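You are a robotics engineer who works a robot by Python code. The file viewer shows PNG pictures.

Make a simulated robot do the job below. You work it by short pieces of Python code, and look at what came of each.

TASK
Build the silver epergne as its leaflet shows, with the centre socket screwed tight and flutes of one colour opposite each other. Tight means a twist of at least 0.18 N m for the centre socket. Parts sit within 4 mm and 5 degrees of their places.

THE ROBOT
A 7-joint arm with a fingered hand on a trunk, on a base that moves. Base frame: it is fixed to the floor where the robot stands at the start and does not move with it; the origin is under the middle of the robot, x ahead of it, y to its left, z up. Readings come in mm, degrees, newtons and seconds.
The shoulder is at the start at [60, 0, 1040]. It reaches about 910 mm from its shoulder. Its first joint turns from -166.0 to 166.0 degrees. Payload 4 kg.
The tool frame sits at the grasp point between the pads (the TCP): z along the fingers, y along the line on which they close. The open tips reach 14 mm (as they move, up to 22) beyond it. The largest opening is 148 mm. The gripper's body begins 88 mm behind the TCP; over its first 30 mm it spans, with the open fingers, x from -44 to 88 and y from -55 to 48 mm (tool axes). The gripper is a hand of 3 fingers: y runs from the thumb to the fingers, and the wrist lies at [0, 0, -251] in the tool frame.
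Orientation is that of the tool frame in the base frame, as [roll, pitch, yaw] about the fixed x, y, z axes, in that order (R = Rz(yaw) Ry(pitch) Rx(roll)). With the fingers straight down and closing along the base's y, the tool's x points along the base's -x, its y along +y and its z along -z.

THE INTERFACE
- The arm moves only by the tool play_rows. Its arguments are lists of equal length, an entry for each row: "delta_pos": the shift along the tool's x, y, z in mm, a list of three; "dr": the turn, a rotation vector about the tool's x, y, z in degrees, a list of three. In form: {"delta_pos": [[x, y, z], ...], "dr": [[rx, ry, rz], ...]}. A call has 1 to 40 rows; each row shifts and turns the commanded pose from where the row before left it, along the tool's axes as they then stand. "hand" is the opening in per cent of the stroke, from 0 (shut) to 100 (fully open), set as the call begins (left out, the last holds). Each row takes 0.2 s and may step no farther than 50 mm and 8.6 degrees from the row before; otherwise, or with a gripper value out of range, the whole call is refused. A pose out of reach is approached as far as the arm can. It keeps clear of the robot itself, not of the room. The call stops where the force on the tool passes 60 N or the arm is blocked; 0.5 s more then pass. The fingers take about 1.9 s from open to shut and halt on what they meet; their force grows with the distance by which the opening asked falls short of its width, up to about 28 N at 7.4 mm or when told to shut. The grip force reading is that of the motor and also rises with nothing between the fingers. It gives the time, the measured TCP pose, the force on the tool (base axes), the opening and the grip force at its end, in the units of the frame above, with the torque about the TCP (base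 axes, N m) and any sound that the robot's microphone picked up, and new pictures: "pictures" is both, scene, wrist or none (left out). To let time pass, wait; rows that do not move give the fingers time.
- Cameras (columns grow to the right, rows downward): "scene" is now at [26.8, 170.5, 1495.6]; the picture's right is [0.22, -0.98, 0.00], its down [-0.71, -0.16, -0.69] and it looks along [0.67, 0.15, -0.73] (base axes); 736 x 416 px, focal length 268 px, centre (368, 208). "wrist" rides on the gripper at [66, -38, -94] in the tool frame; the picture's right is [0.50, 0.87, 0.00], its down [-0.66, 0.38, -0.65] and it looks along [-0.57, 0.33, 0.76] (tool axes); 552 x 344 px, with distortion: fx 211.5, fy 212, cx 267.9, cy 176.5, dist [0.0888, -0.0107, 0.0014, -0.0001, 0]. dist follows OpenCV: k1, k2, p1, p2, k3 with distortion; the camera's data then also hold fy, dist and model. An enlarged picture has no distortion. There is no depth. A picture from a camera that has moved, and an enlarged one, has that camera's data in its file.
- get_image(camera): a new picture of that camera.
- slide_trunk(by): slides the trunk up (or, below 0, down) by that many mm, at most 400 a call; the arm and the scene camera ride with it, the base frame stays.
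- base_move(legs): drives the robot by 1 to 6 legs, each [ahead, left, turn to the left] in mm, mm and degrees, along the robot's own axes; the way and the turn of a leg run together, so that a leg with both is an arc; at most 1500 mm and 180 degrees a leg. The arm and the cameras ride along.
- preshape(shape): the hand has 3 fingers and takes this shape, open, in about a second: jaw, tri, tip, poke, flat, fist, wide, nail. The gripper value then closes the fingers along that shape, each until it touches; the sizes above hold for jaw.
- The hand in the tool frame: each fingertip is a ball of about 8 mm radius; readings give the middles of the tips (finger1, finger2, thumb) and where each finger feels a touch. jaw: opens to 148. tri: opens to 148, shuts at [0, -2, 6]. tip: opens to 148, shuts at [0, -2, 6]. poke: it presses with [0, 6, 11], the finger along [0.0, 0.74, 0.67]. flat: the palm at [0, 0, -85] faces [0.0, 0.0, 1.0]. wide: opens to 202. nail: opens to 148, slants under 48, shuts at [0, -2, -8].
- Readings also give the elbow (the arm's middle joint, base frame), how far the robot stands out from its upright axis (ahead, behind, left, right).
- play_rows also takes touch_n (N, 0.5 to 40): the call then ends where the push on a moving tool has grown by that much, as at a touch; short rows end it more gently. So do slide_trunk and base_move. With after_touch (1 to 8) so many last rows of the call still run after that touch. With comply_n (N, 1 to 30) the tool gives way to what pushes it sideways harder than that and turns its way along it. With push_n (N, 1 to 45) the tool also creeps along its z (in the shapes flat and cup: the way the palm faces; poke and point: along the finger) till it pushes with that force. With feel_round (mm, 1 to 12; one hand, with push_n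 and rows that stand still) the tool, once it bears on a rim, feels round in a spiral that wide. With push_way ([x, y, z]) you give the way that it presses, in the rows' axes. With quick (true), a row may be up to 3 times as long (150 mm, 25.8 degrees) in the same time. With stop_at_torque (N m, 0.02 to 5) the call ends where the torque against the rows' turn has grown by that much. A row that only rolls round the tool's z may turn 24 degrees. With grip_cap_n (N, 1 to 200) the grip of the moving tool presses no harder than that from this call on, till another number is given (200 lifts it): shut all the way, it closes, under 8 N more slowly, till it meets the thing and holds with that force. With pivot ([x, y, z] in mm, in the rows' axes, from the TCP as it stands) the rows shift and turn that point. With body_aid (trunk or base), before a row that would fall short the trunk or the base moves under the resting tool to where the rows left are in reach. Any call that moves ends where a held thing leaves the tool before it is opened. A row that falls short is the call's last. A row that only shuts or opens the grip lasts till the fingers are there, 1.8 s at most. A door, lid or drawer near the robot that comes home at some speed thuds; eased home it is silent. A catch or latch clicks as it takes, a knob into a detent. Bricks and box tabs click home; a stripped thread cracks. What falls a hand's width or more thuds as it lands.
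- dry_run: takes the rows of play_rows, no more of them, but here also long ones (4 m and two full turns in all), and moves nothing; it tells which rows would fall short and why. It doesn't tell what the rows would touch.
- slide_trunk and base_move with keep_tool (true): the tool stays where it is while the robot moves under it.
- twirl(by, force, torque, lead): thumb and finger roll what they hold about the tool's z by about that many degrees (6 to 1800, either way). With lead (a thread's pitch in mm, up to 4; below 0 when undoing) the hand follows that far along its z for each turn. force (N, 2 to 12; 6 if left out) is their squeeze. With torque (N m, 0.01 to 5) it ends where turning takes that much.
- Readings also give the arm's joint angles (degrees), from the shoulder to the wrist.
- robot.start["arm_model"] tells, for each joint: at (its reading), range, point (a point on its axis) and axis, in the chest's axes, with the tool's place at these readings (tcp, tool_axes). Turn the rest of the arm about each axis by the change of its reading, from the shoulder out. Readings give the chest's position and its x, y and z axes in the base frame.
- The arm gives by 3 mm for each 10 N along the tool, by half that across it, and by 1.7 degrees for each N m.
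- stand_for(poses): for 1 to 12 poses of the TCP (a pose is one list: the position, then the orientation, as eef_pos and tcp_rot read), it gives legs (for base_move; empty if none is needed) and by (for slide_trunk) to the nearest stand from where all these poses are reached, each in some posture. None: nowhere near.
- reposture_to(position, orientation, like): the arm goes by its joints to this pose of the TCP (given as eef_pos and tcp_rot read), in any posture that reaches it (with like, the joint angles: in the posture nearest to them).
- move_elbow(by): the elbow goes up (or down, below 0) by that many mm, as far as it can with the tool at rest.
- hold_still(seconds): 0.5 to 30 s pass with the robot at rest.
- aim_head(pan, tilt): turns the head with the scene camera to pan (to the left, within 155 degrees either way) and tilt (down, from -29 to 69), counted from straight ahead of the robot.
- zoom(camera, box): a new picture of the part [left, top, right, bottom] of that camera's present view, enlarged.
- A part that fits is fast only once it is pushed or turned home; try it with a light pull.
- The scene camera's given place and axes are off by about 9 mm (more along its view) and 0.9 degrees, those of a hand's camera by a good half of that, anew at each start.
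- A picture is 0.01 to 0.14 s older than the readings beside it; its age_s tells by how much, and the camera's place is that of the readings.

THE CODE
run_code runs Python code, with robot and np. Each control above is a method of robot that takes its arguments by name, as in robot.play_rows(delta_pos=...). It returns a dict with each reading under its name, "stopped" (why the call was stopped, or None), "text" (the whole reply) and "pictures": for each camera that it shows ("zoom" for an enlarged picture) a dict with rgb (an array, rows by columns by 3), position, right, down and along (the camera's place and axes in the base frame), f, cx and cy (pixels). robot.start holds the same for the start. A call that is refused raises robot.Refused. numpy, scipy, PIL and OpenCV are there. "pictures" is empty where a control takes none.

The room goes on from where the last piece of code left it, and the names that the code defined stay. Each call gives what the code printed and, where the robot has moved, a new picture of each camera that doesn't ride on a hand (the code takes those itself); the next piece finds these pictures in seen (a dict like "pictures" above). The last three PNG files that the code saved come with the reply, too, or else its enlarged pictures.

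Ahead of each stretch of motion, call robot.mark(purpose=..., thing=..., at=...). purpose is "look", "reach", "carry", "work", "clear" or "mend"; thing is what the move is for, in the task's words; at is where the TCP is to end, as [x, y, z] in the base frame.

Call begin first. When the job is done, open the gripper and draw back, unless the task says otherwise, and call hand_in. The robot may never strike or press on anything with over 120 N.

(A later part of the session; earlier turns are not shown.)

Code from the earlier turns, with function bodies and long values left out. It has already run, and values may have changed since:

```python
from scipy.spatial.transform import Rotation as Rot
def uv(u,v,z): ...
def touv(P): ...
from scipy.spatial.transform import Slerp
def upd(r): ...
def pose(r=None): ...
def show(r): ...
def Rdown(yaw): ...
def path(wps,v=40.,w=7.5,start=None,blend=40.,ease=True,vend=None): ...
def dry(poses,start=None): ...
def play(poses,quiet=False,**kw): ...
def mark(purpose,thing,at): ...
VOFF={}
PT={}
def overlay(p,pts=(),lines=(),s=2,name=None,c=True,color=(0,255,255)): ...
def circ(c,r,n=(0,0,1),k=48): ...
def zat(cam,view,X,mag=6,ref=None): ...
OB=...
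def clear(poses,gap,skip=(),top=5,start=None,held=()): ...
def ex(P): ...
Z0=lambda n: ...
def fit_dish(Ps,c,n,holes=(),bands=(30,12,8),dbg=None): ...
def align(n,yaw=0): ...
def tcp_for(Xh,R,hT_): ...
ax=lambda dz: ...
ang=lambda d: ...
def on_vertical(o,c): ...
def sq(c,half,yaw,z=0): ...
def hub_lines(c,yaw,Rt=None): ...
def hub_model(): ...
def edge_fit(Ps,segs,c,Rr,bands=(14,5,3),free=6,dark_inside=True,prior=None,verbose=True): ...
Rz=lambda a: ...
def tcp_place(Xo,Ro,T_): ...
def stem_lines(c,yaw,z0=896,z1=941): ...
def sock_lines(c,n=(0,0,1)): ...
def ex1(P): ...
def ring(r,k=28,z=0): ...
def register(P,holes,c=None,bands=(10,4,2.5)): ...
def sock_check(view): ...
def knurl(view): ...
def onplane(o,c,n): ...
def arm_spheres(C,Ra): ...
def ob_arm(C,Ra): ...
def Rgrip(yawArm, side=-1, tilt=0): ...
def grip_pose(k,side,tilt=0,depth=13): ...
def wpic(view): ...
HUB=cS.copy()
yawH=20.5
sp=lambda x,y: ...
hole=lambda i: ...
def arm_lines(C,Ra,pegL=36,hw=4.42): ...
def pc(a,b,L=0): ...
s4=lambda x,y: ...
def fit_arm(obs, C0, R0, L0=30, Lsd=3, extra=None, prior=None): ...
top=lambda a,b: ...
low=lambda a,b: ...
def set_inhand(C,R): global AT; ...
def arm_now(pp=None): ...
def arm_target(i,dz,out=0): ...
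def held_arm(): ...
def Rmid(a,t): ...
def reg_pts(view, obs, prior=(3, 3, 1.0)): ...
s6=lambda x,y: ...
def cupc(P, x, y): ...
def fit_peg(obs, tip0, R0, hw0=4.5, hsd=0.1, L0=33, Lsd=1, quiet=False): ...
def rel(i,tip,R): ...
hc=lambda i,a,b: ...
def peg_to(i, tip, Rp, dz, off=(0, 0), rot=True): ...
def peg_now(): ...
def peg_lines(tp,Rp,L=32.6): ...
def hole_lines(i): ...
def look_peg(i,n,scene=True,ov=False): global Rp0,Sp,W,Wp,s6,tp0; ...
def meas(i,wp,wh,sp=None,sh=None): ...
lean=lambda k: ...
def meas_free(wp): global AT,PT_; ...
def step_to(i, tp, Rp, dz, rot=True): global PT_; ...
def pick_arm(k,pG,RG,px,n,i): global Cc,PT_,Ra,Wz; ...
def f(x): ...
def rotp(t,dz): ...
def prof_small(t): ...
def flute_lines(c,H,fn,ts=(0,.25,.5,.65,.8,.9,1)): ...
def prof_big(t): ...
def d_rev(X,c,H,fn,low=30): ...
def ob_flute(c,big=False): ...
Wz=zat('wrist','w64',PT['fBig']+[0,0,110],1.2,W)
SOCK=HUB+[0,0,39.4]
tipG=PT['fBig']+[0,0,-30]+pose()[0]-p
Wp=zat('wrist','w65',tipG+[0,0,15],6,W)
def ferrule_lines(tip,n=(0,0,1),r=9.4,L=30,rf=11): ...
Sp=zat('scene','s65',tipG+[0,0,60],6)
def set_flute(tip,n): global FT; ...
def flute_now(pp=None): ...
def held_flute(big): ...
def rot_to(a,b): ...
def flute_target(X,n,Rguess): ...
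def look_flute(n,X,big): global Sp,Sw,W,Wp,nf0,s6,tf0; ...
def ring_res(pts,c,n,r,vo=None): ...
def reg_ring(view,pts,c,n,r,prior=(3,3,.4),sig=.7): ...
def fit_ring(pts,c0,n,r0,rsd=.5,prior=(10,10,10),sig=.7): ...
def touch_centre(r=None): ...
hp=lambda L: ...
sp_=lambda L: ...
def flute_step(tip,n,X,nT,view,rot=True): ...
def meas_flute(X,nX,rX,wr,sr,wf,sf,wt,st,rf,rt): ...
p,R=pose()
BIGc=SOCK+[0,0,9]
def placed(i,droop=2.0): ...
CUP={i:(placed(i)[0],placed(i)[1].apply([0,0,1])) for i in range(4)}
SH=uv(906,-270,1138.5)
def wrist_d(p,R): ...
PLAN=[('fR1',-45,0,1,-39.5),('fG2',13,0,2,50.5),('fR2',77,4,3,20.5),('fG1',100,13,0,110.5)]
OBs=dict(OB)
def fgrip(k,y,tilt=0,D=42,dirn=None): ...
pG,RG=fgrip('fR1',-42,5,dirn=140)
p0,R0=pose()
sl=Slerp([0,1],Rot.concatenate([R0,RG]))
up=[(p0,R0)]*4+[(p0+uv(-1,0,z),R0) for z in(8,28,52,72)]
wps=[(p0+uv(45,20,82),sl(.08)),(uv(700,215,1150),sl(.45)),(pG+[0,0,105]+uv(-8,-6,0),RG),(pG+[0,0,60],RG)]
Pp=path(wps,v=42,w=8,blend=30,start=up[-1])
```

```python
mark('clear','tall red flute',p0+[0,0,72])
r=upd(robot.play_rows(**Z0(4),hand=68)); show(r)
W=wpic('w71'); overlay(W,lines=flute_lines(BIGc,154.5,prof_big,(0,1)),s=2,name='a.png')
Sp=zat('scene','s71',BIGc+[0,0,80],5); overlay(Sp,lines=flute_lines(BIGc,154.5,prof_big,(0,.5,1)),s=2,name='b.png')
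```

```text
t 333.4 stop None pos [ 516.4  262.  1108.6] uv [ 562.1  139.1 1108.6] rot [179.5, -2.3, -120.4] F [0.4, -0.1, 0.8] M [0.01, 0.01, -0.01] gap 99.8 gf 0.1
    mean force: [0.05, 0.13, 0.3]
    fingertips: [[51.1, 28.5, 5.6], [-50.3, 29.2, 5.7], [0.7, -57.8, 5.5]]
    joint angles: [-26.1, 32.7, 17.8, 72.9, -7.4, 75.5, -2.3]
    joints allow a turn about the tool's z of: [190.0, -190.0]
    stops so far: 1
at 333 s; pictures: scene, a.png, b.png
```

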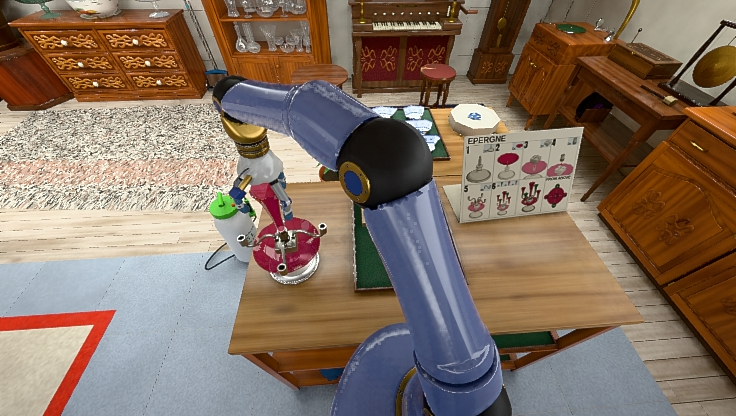

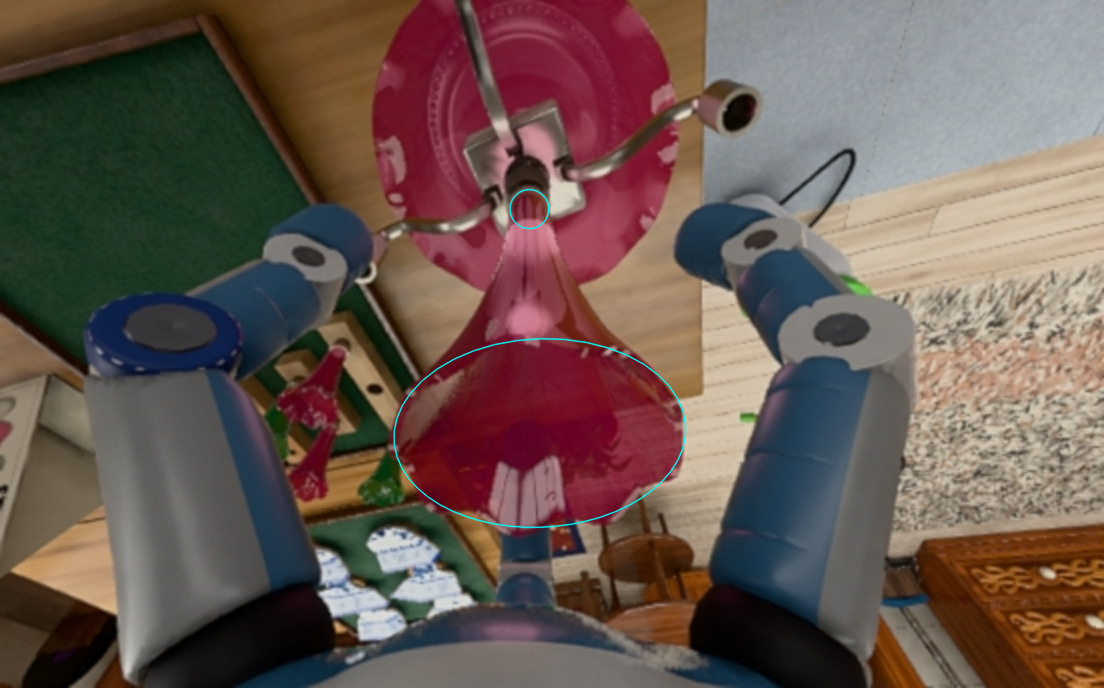

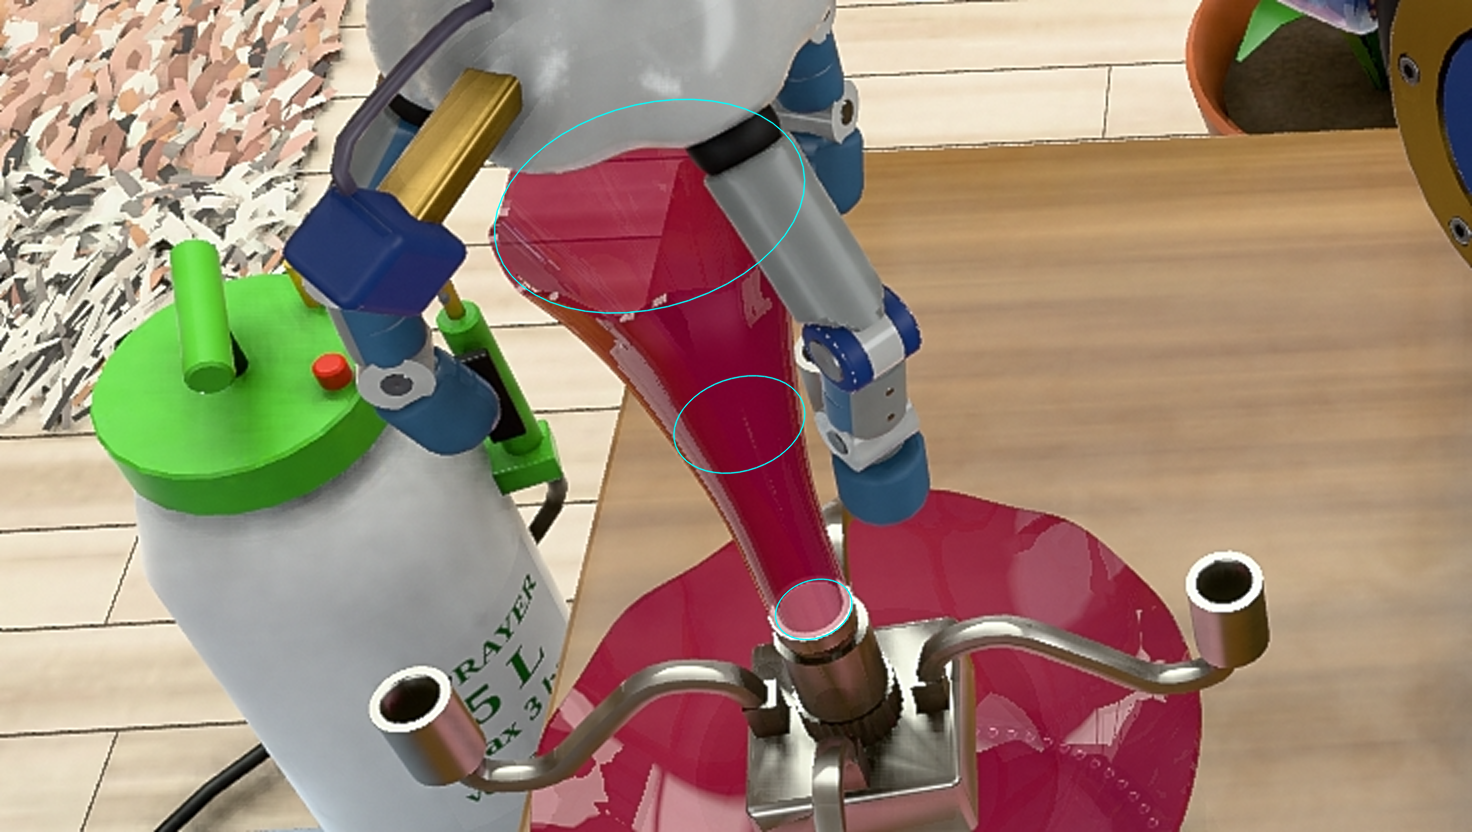

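```python
p0,R0=pose()
r=play([(p0+uv(-1.5,0,z),R0) for z in(10,35,60,76)],quiet=True); print(r['stopped'],r['wrist_force'])
mark('reach','small red flute',pG)
wps=[(p0+uv(45,20,84),sl(.08)),(uv(700,215,1150),sl(.45)),(pG+[0,0,105]+uv(-8,-6,0),RG),(pG+[0,0,60],RG)]
r=play(path(wps,v=42,w=8,blend=30),hand=48)
def look_rack(n,k):
    global W,Wz
    W=wpic('w%d'%n); Wz=zat('wrist','w%d'%n,PT[k]+[0,0,55],2,W)
    overlay(Wz,lines=sum([flute_lines(PT[j],79,prof_small,(0,1)) for j in('fR1','fG2','fR2','fG1') if j in OB],[]),s=2,name='a.png')
look_rack(72,'fR1')
Sh=zat('scene','s72',HUB+[0,0,90],3); overlay(Sh,lines=sum([arm_lines(*placed(i),13)[:2] for i in range(4)],[])+flute_lines(BIGc,154.5,prof_big,(0,1)),s=2,name='b.png')
```

```text
None [-0.3, 0.8, 0.3]
t 338.1 stop None pos [709.8 457.4 965. ] uv [794.5 286.  965. ] rot [-178.8, -4.6, 138.3] F [-1.1, 0.8, -0.4] M [-0.04, 0.01, 0.0] gap 70.8 gf 0.0
    fingertips: [[37.9, 20.9, 6.1], [-37.8, 22.5, 6.0], [-0.3, -44.0, 6.7]]
    joint angles: [-11.6, 43.6, -5.3, 79.1, 8.4, 54.0, 59.0]
    joints allow a turn about the tool's z of: [140.0, -270.0]
    stops so far: 1
at 338 s; pictures: scene, a.png, b.png
```

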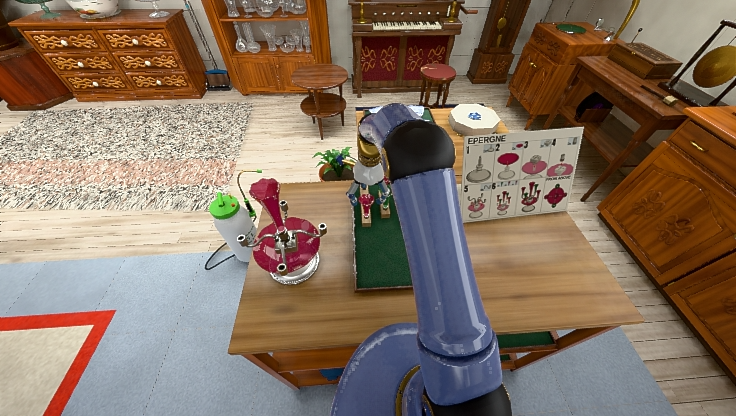

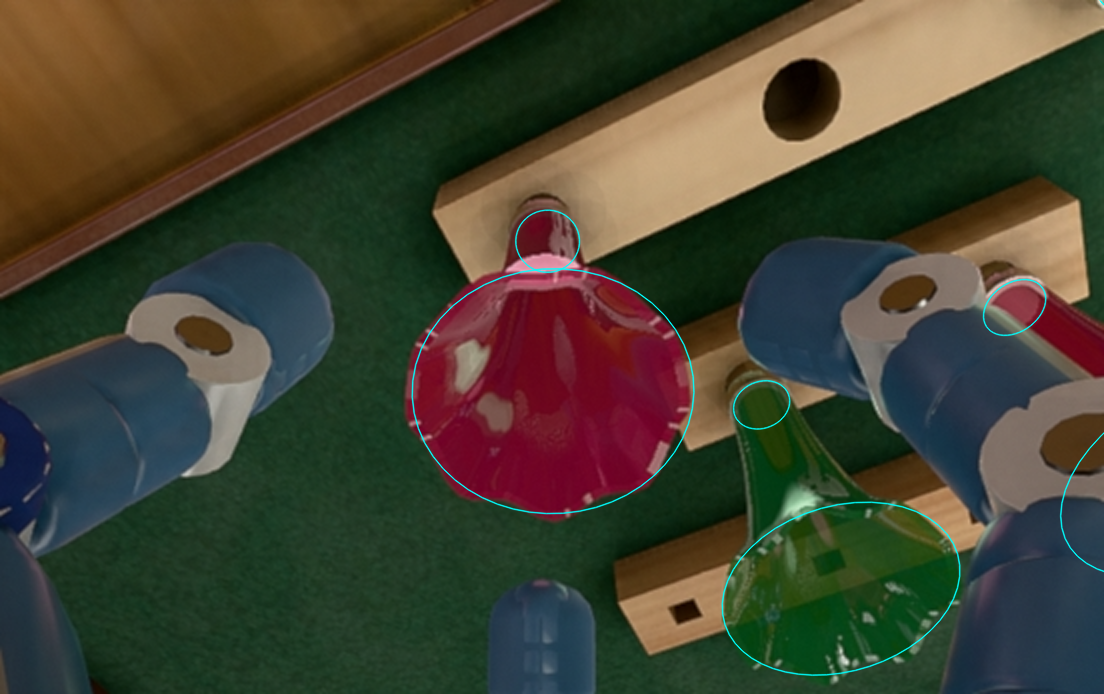

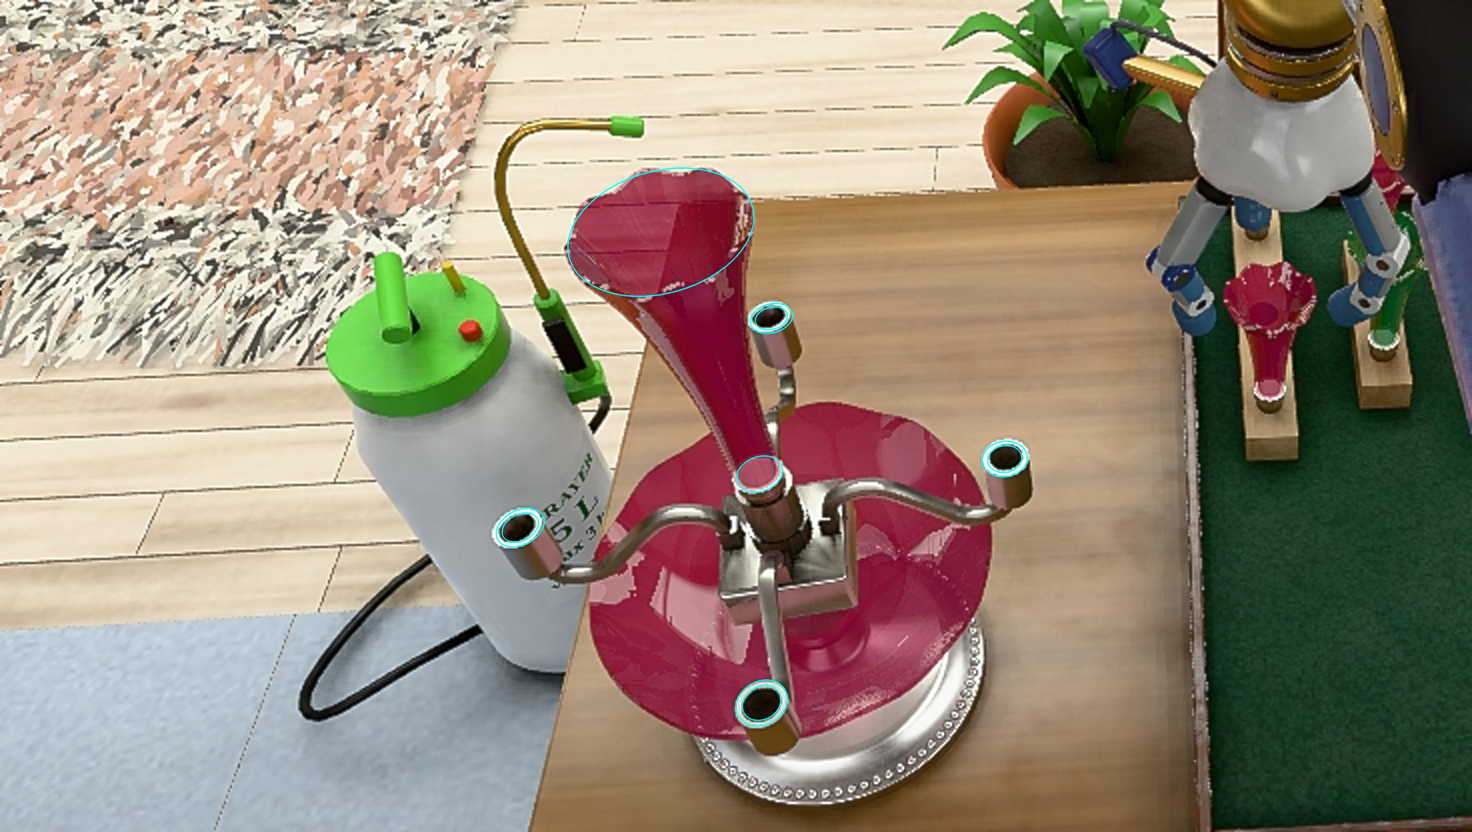

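```python
def pick_flute(k,pG,RG,n,i,name,d=np.zeros(3)):
    global W,Wp,Sp,tipG
    r=play(path([(pG+d,RG)],v=6),touch_n=3,quiet=True); print(r['stopped'],touv(pose()[0]-pG-d).round(1))
    if r['stopped']: return show(r)
    r=upd(robot.play_rows(**Z0(6),hand=0,grip_cap_n=9)); show(r)
    if r['gripper_force']<6 or not 12<r['finger_gap']<26: return
    p,R=pose(); gc=p+R.apply(touch_centre()); set_flute(np.r_[gc[:2],PT[k][2]-31.5],[0,0,1])
    mark('carry',name,flute_target(CUP[i][0]-CUP[i][1]*22,CUP[i][1],R)[0])
    r=play([(p+[0,0,d],R) for d in(2,6,12,20,29,38,44)]); OB.pop(k,None)
    tipG,nG=flute_now(); W=wpic('w%d'%n); Wp=zat('wrist','w%d'%n,tipG+[0,0,35],3,W)
    L_=ferrule_lines(tipG,nG,6.6,31.5,9)+[tipG+align(nG).inv().apply(circ([0,0,110.5],25))]
    overlay(Wp,lines=L_,s=2,name='a.png')
    Sp=zat('scene','s%d'%n,tipG+[0,0,45],6); overlay(Sp,lines=L_,s=2,name='b.png')
pick_flute('fR1',pG,RG,73,1,'small red flute',uv(-.3,-.6,0))
```

```text
None [ 0.5  0.7 -2.2]
t 344.7 stop None pos [712.6 457.7 901.9] uv [797.3 285.7 901.9] rot [-178.6, -5.1, 137.8] F [0.9, -0.7, 0.6] M [0.05, -0.02, 0.01] gap 18.8 gf 9.2
    mean force: [0.16, 0.0, -0.04]
    fingertips: [[17.4, 9.0, 6.6], [-14.2, 7.4, 5.7], [-0.9, -16.0, 5.1]]
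    touch: [[11.5, 6.4, 4.2], [-8.1, 6.0, 6.1], [0.7, -11.2, 5.5]]
    joint angles: [-10.9, 48.7, -4.6, 81.9, 9.6, 45.8, 57.8]
    joints allow a turn about the tool's z of: [140.0, -270.0]
    stops so far: 1
flute in hand [-4.   2.7 72.1] [ 0.1 -0.  -1. ]
t 346.6 stop None pos [713.8 456.1 946.8] uv [798.1 283.8 946.8] rot [-178.7, -5.1, 137.9] F [-0.3, -0.5, -0.1] M [0.0, 0.02, 0.02] gap 18.8 gf 9.1
    fingertips: [[17.4, 9.0, 6.6], [-14.2, 7.4, 5.7], [-0.9, -16.0, 5.1]]
    touch: [[10.6, 7.2, 4.5], [-8.1, 6.9, 5.3], [0.0, -11.6, 4.7]]
    joint angles: [-11.1, 44.4, -5.2, 81.2, 9.1, 50.7, 58.3]
    joints allow a turn about the tool's z of: [140.0, -270.0]
    stops so far: 1
at 347 s; pictures: scene, a.png, b.png
```

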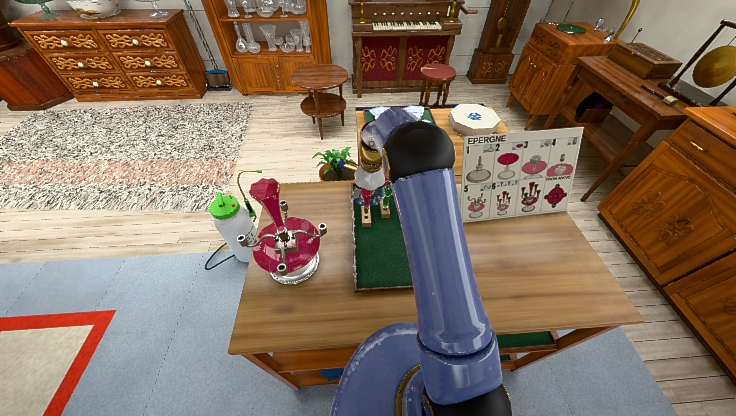

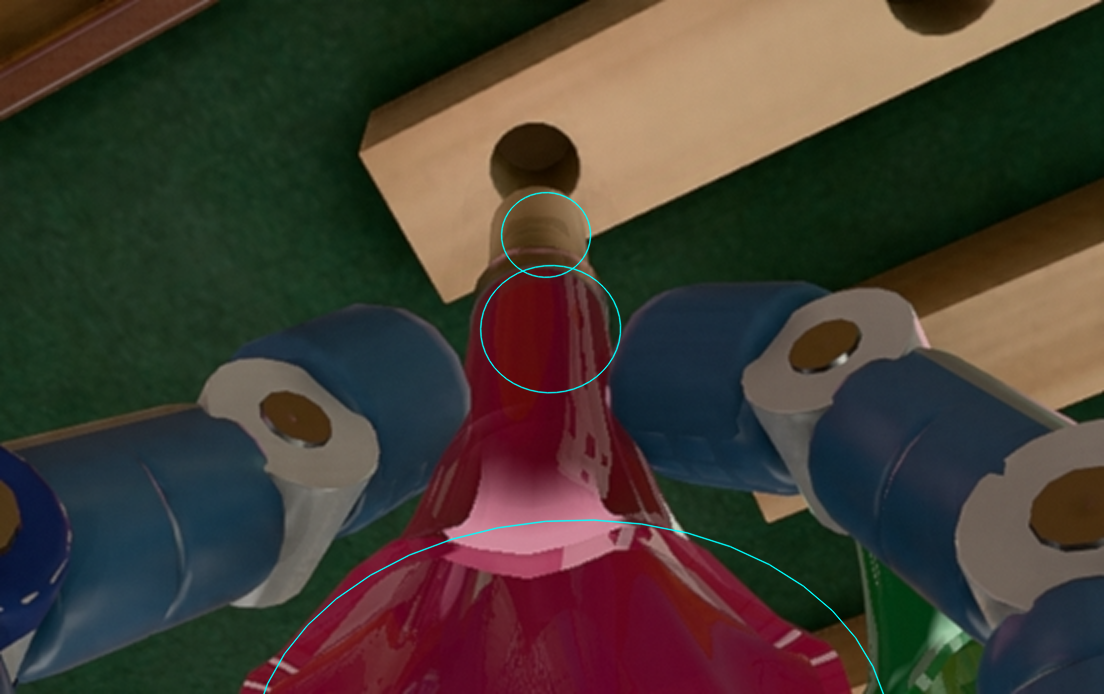

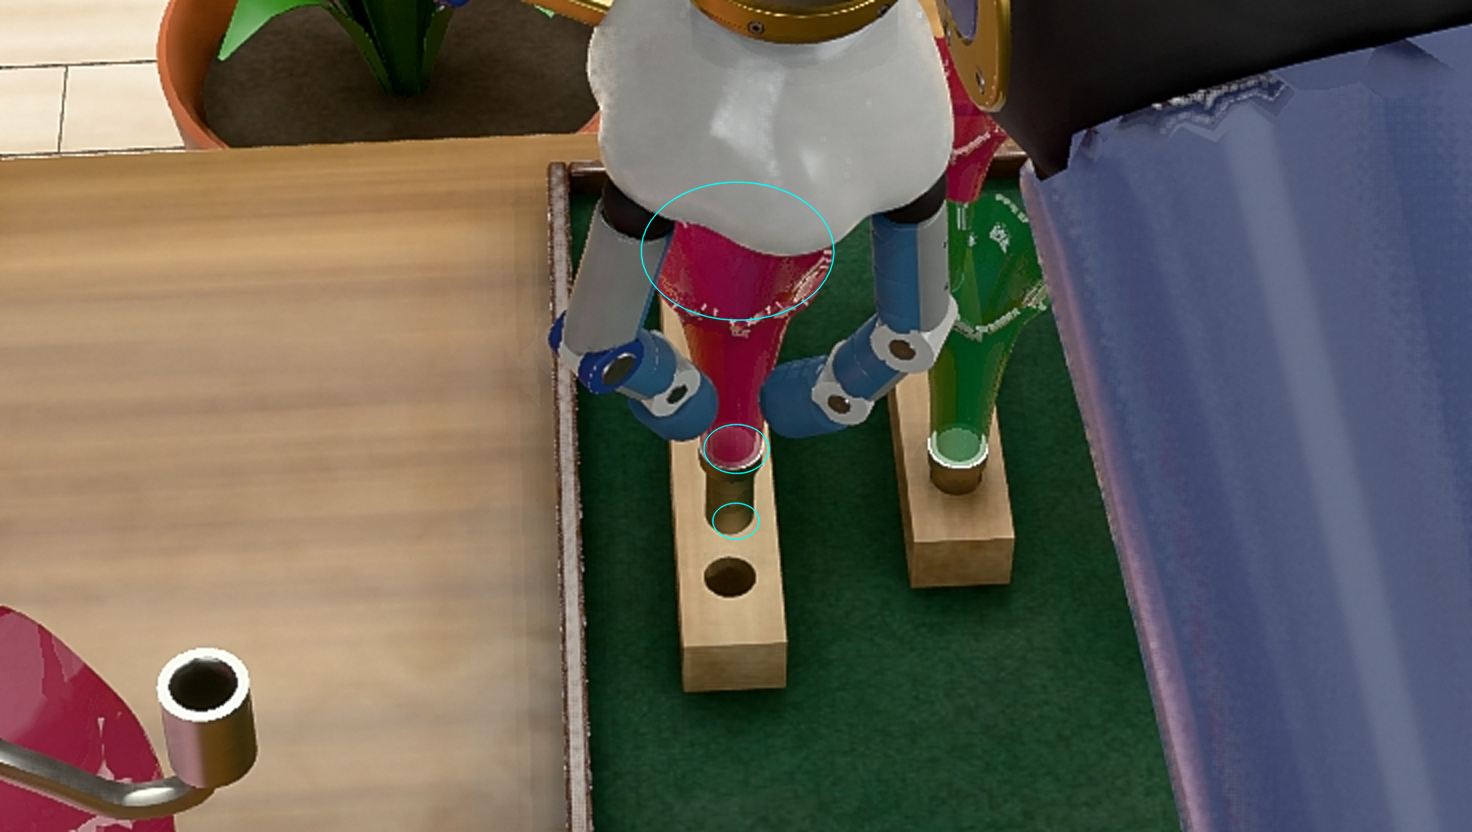

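```python
p0,R0=pose(); C,n=CUP[1]
pT,RT=flute_target(C+n*8,n,Rz(3)*R0); print(touv(pT),wrist_d(pT,RT)); sl=Slerp([0,1],Rot.concatenate([R0,RT]))
wps=[(uv(770,282,1020),R0),(uv(670,268,1085),sl(.5)),(pT+[0,0,12]+uv(8,0,0),RT),(pT,RT)]
Pp=path(wps,v=34,w=8,blend=30); print(len(Pp),dry(Pp+[(pT-n*30,RT),(pT+n*30,RT)])[:200]); clear(Pp,19,held=held_flute(False),top=6); print(max(wrist_d(*x) for x in Pp))
```

```text
[ 546.2  245.4 1063.3] 638.9597728790017
12 every row is in reach
fingertips at the last pose, as now bent (base frame): [[468.0, 382.0, 1089.0], [490.0, 362.0, 1087.0], [465.0, 352.0, 1090.0]]
clear [((4.7, 'peg', 12), 'armP1'), ((30.0, 'peg', 1), 'rack1'), ((33.9, 'f2', 1), 'fG2'), ((37.9, 'th', 10), 'big'), ((50.5, 'peg', 1), 'trayfloor'), ((54.6, 'peg', 1), 'trayN')]
638.9597728790017
at 347 s; pictures: scene
```

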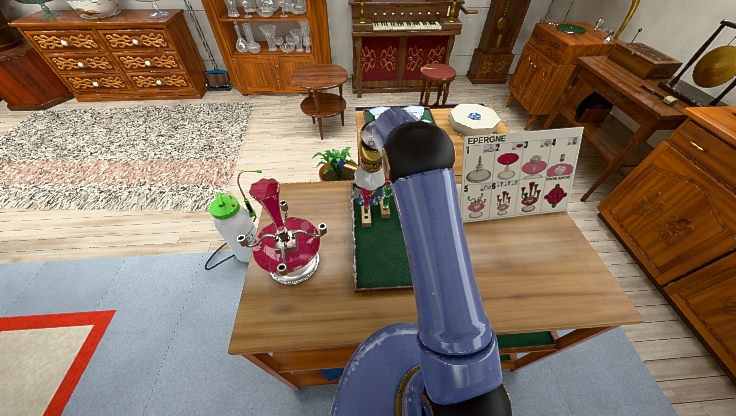

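```python
r=play(Pp); look_flute(74,CUP[1][0],False)
```

```text
t 349.4 stop None pos [ 477.   362.2 1064. ] uv [ 546.3  245.6 1064. ] rot [-177.3, -3.5, 140.7] F [0.2, 0.6, -0.5] M [0.04, -0.01, 0.02] gap 17.9 gf 9.3
    fingertips: [[17.4, 9.0, 6.6], [-14.2, 7.4, 5.7], [-0.2, -16.0, 5.7]]
    touch: [[11.4, 6.9, 4.8], [-8.0, 7.0, 6.0], [0.2, -9.8, 5.0]]
    joint angles: [-33.8, 52.0, -4.2, 45.1, 6.4, 79.9, 83.8]
    joints allow a turn about the tool's z of: [100.0, -270.0]
    stops so far: 1
at 349 s; pictures: scene, a.png, b.png, c.png
```

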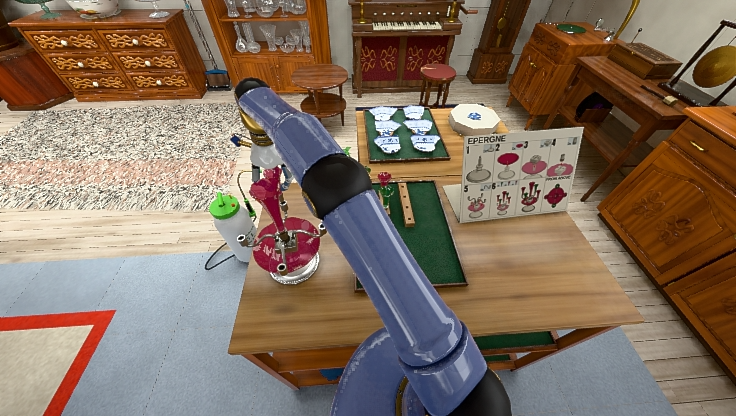

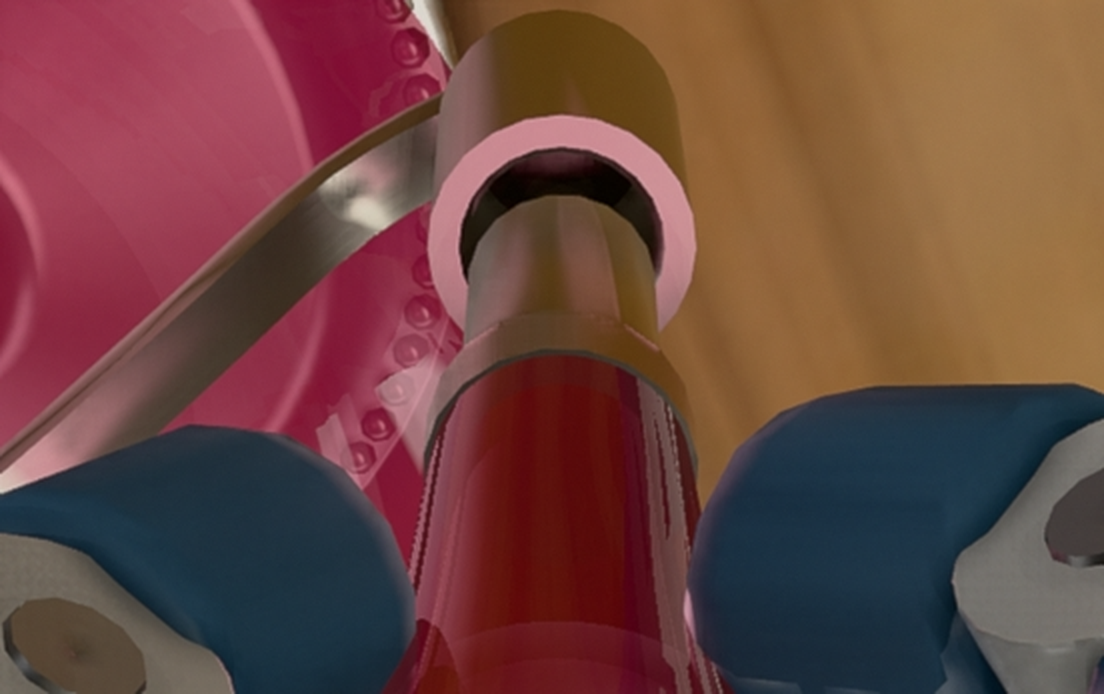

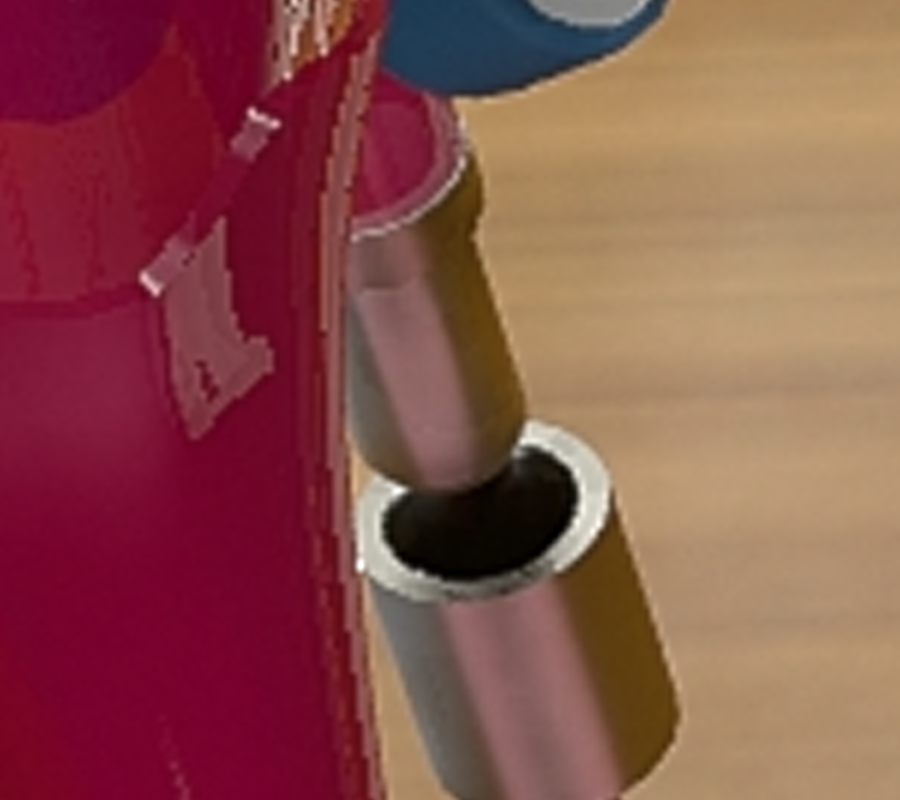

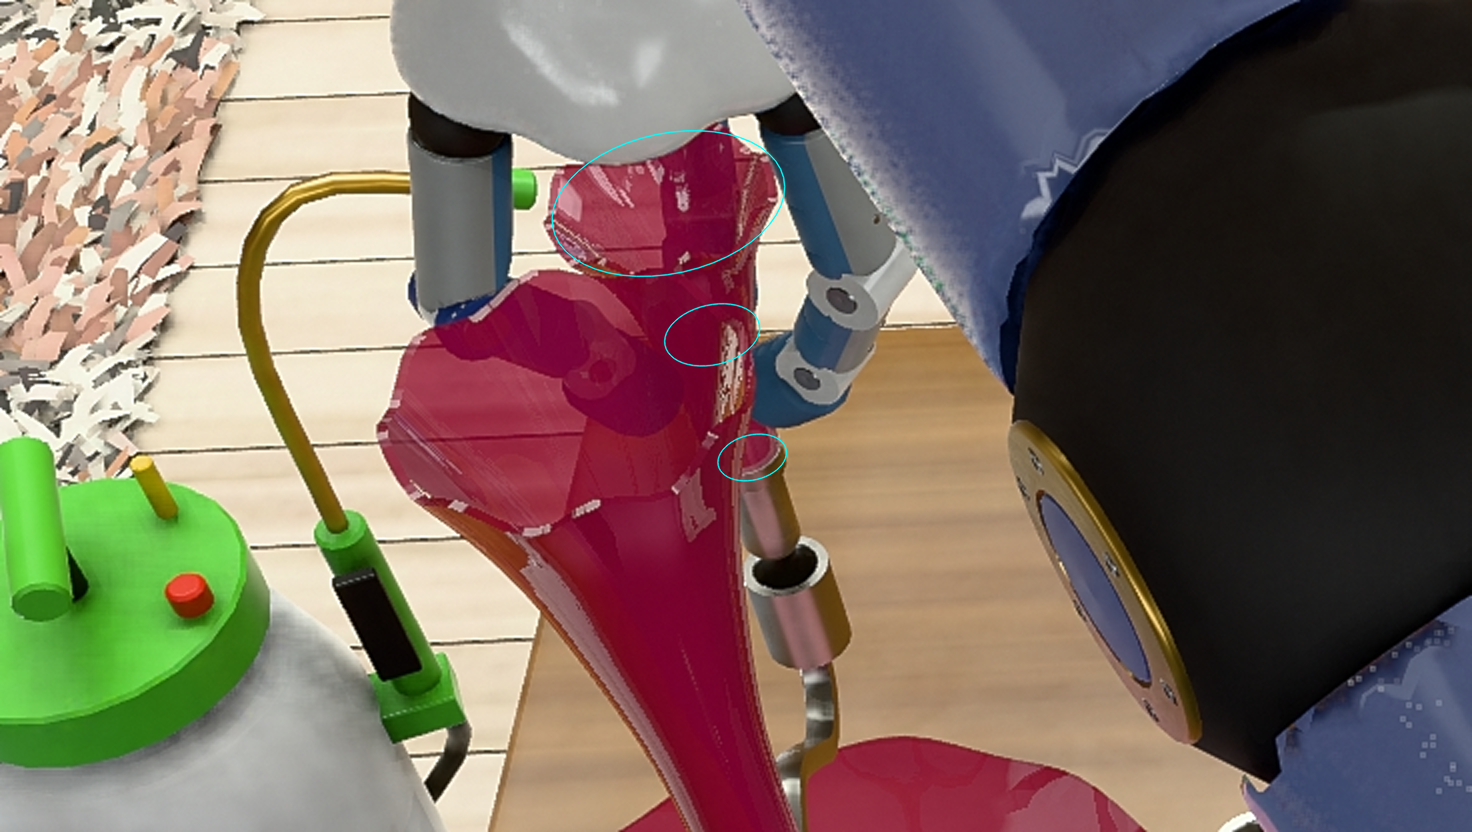

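```python
Ft,n_,Fc=meas_flute(*CUP[1],10.3,[(562,115),(428,245),(696,245),(467,153),(657,153)],[(357,530),(611,490),(455,602),(560,568),(535,421)],
 [(562,349),(470,382),(655,382),(424,465),(699,465)],[(473,145),(440,205),(365,240)],[(560,195),(500,219),(622,219)],[(445,492),(385,478),(505,465)],8.9,6.4)
print('cup lean',np.degrees(touv(CUP[1][1])[:2]).round(1),'pred lean',np.degrees(touv(nf0)[:2]).round(1))
```

```text
w74 off [-0.3 -0.6 -0. ] dr 0.13 res [-0.   0.   0.1  0.  -0. ]
s74 off [ 0.8 -0.9 -0.1] dr 0.01 res [-0.  -0.1  0.3 -0.5  0.4]
ring r 8.93 sd [0.1 0.1 0.2 0.1] res [ 0.1 -0.4  0.   0.3  0.2 -0.5 -0.1  0.5]
ring r 6.41 sd [0.1 0.1 0.3 0.1] res [-0.1  0.1  0.1  0.2 -0.1 -0.2]
ferrule top [-0.7  1.1 40.6] tip [-1.1  0.5  8.7] grip [-0.5  2.3 75.1] lean deg [0.2 2. ] by ends [0.8 1. ]
cup lean [-0.3  2. ] pred lean [0.  2.1]
at 349 s; pictures: none, as the robot has not moved
```

```python
C,n=CUP[1]
pT,RT=flute_step(Ft,n_,C+n*3,n,'w74',rot=False)
r=play([((pose()[0]+pT)/2+[0,0,.5],RT),(pT,RT)]); print(touv(pT).round(1))
look_flute(75,C,False)
```

```text
flute in hand [-3.1  2.8 72.2] [ 0.1 -0.  -1. ]
t 350.2 stop None pos [ 478.1  362.5 1057.4] uv [ 547.4  245.7 1057.4] rot [-177.2, -3.4, 140.7] F [0.2, 0.1, -1.3] M [-0.01, 0.0, 0.01] gap 17.9 gf 8.8
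    fingertips: [[17.4, 9.0, 6.6], [-14.2, 7.4, 5.7], [-0.2, -16.0, 5.7]]
    touch: [[12.0, 6.7, 5.1], [-7.8, 6.1, 6.4], [0.4, -10.4, 4.9]]
    joint angles: [-33.7, 51.8, -4.2, 46.6, 6.5, 78.6, 83.6]
    joints allow a turn about the tool's z of: [100.0, -270.0]
    stops so far: 1
[ 547.3  245.2 1058.3]
at 350 s; pictures: scene, a.png, b.png, c.png
```

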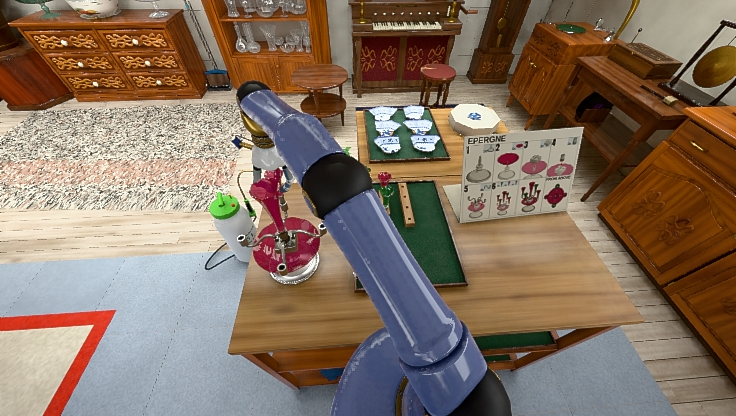

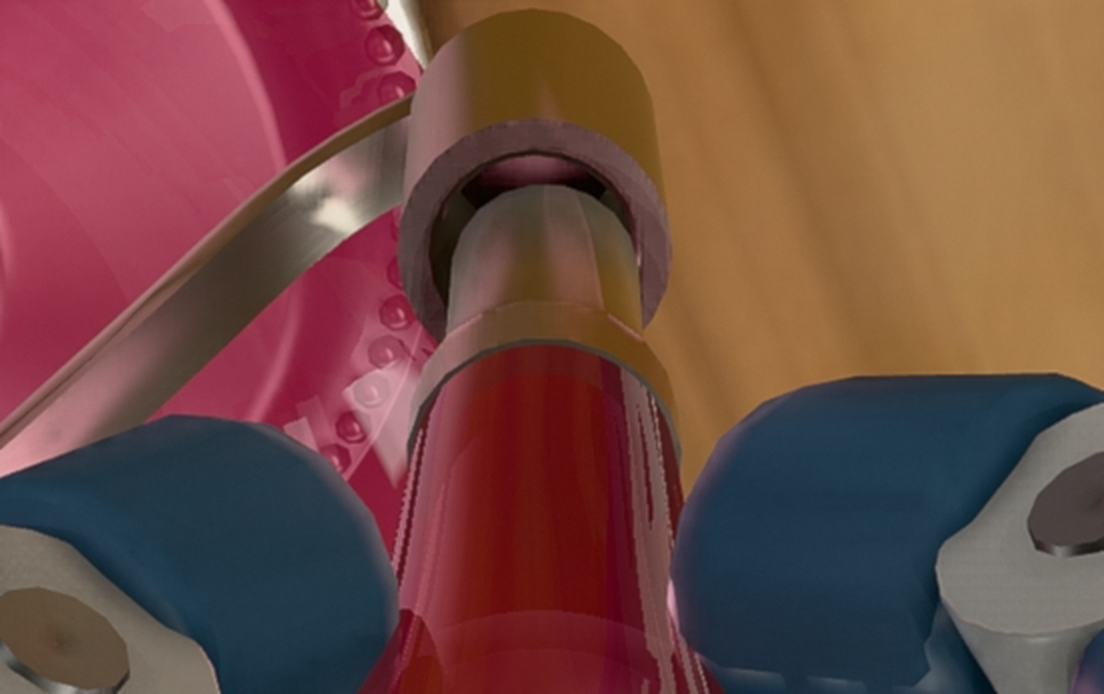

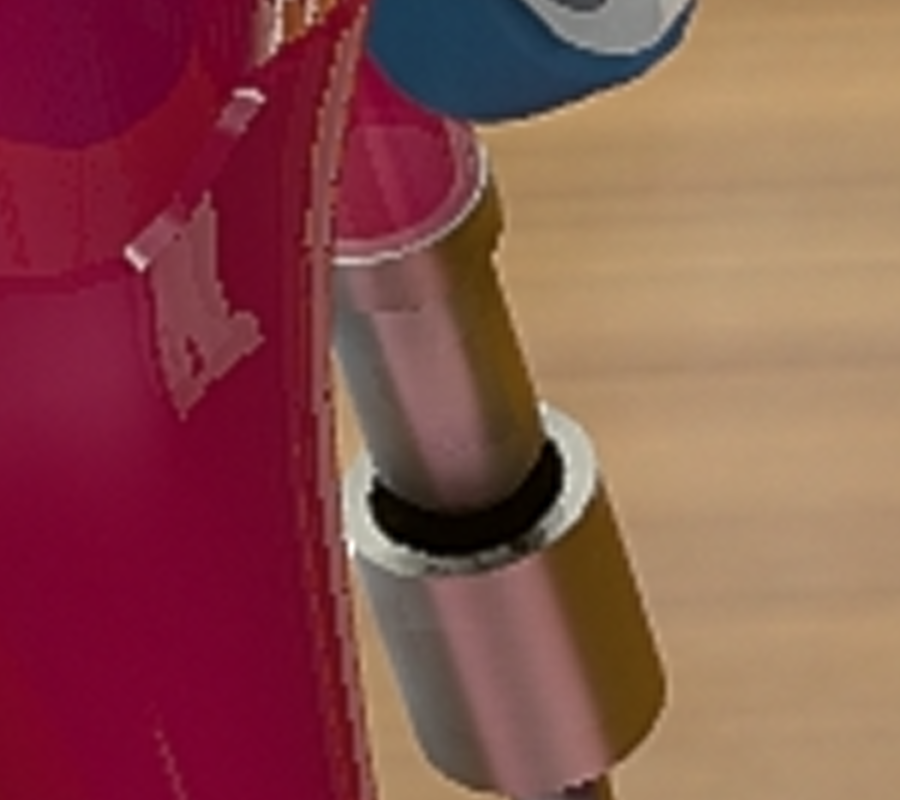

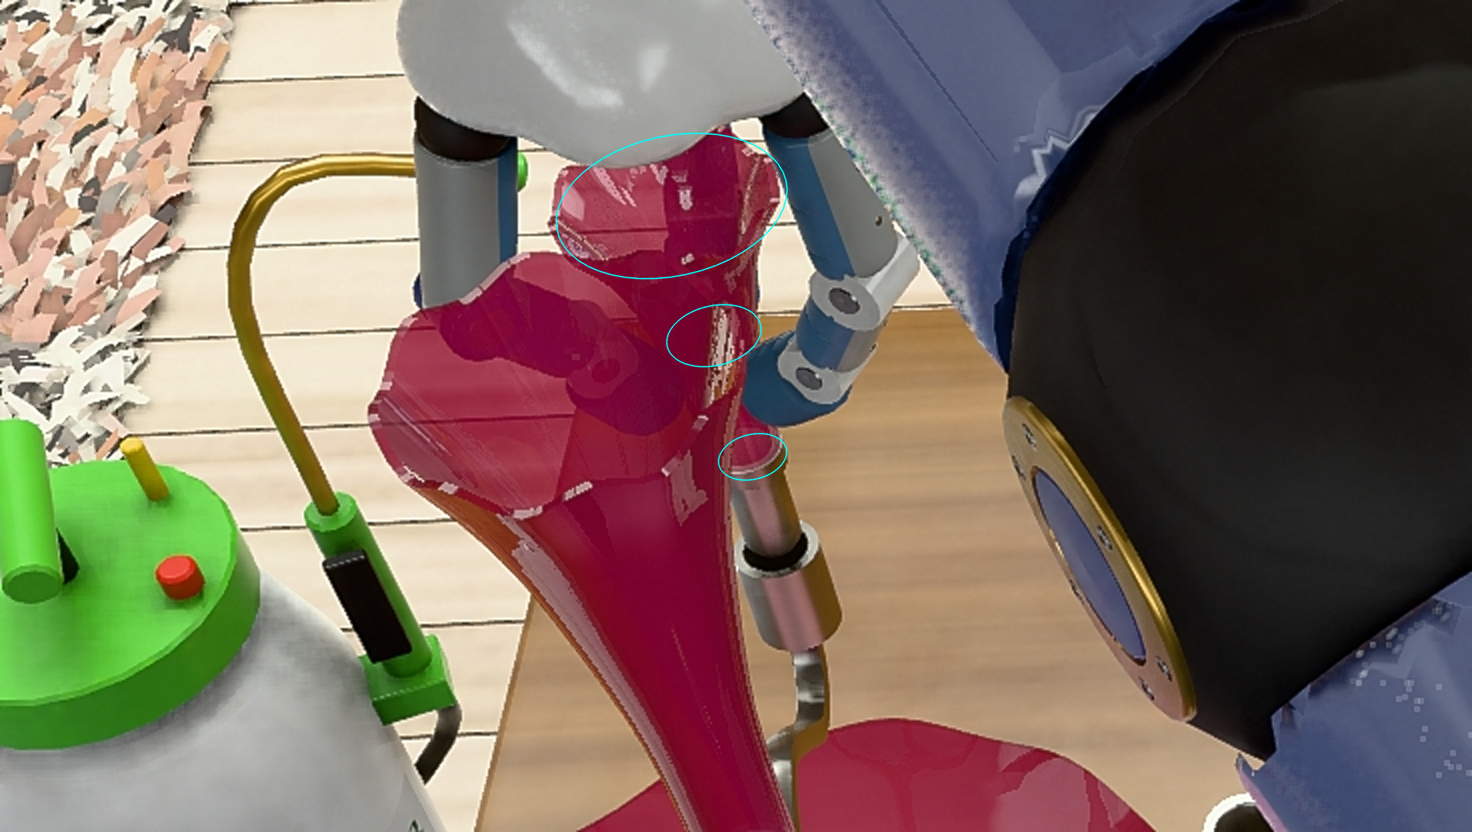

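```python
Ft,n_,Fc=meas_flute(*CUP[1],10.35,[(536,118),(399,252),(673,252),(439,157),(633,157)],[(342,505),(597,465),(441,577),(546,543)],
 [(545,338),(452,371),(638,371),(407,452),(682,452)],[(490,168),(457,226),(382,261)],[(543,184),(483,208),(605,208)],[(462,513),(402,499),(522,486)],8.93,6.4)
def insert_flute(i,Ft,n_,n2):
    C,n=CUP[i]; e=Ft-C; h0=e@n; lat=np.linalg.norm(e-n*h0); print('lateral',lat.round(2),'height',h0.round(2))
    if lat>2.2: return
    pT,RT=flute_step(Ft,n_,C+n*min(h0-.5,2.5),n,Wp['view'],rot=False)
    r=play([(pT,RT)]+[(pT-n*d,RT) for d in(1.5,3.5,6.5,10.5,15,19,22,24,25.5,27,28)],touch_n=2.2)
    print('tip depth',((flute_now()[0]+VOFF[Wp['view']][:3]-C)@n).round(1))
    look_flute(n2,C,False)
insert_flute(1,Ft,n_,76)
```

```text
w75 off [ 1.9 -0.4  0. ] dr 0.07 res [ 0.1  0.1  0.  -0.1 -0.1]
s75 off [ 0.8 -0.9 -0.1] dr -0.06 res [ 0.1  0.1  0.  -0.6]
ring r 8.96 sd [0.1 0.1 0.2 0.1] res [ 0.  -0.1 -0.1  0.2  0.3 -0.3 -0.1  0.5]
ring r 6.4 sd [0.1 0.1 0.3 0.1] res [ 0.  -0.   0.   0.3 -0.1 -0.1]
ferrule top [ 0.5  1.2 35.2] tip [-0.1  0.7  3. ] grip [ 2.8  2.4 68.5] lean deg [3.9 2.1] by ends [1.1 0.9]
lateral 0.58 height 3.01
flute in hand [-1.5  1.  71.5] [ 0.  0. -1.]
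t 353.2 stop stopped in row 12: the force on the tool changed by as much as was asked; the commanded pose now lies on the row's line, as far along as the tool got pos [ 478.7  363.2 1033. ] uv [ 548.1  246.2 1033. ] rot [-177.3, -3.4, 140.7] F [0.7, 0.0, 0.5] M [0.02, 0.03, -0.03] gap 18.5 gf 8.9
    fingertips: [[17.4, 9.0, 6.6], [-12.8, 8.2, 6.3], [0.1, -15.0, 4.7]]
    touch: [[11.8, 7.8, 4.7], [-8.5, 6.4, 6.3], [0.1, -9.2, 4.2]]
    joint angles: [-33.8, 52.0, -4.1, 50.7, 6.5, 74.2, 83.2]
    joints allow a turn about the tool's z of: [100.0, -270.0]
    stops so far: 1
    stopped in row 12: the force on the tool changed by as much as was asked; the commanded pose now lies on the row's line, as far along as the tool got
tip depth -21.4
at 353 s; pictures: scene, a.png, b.png, c.png
```

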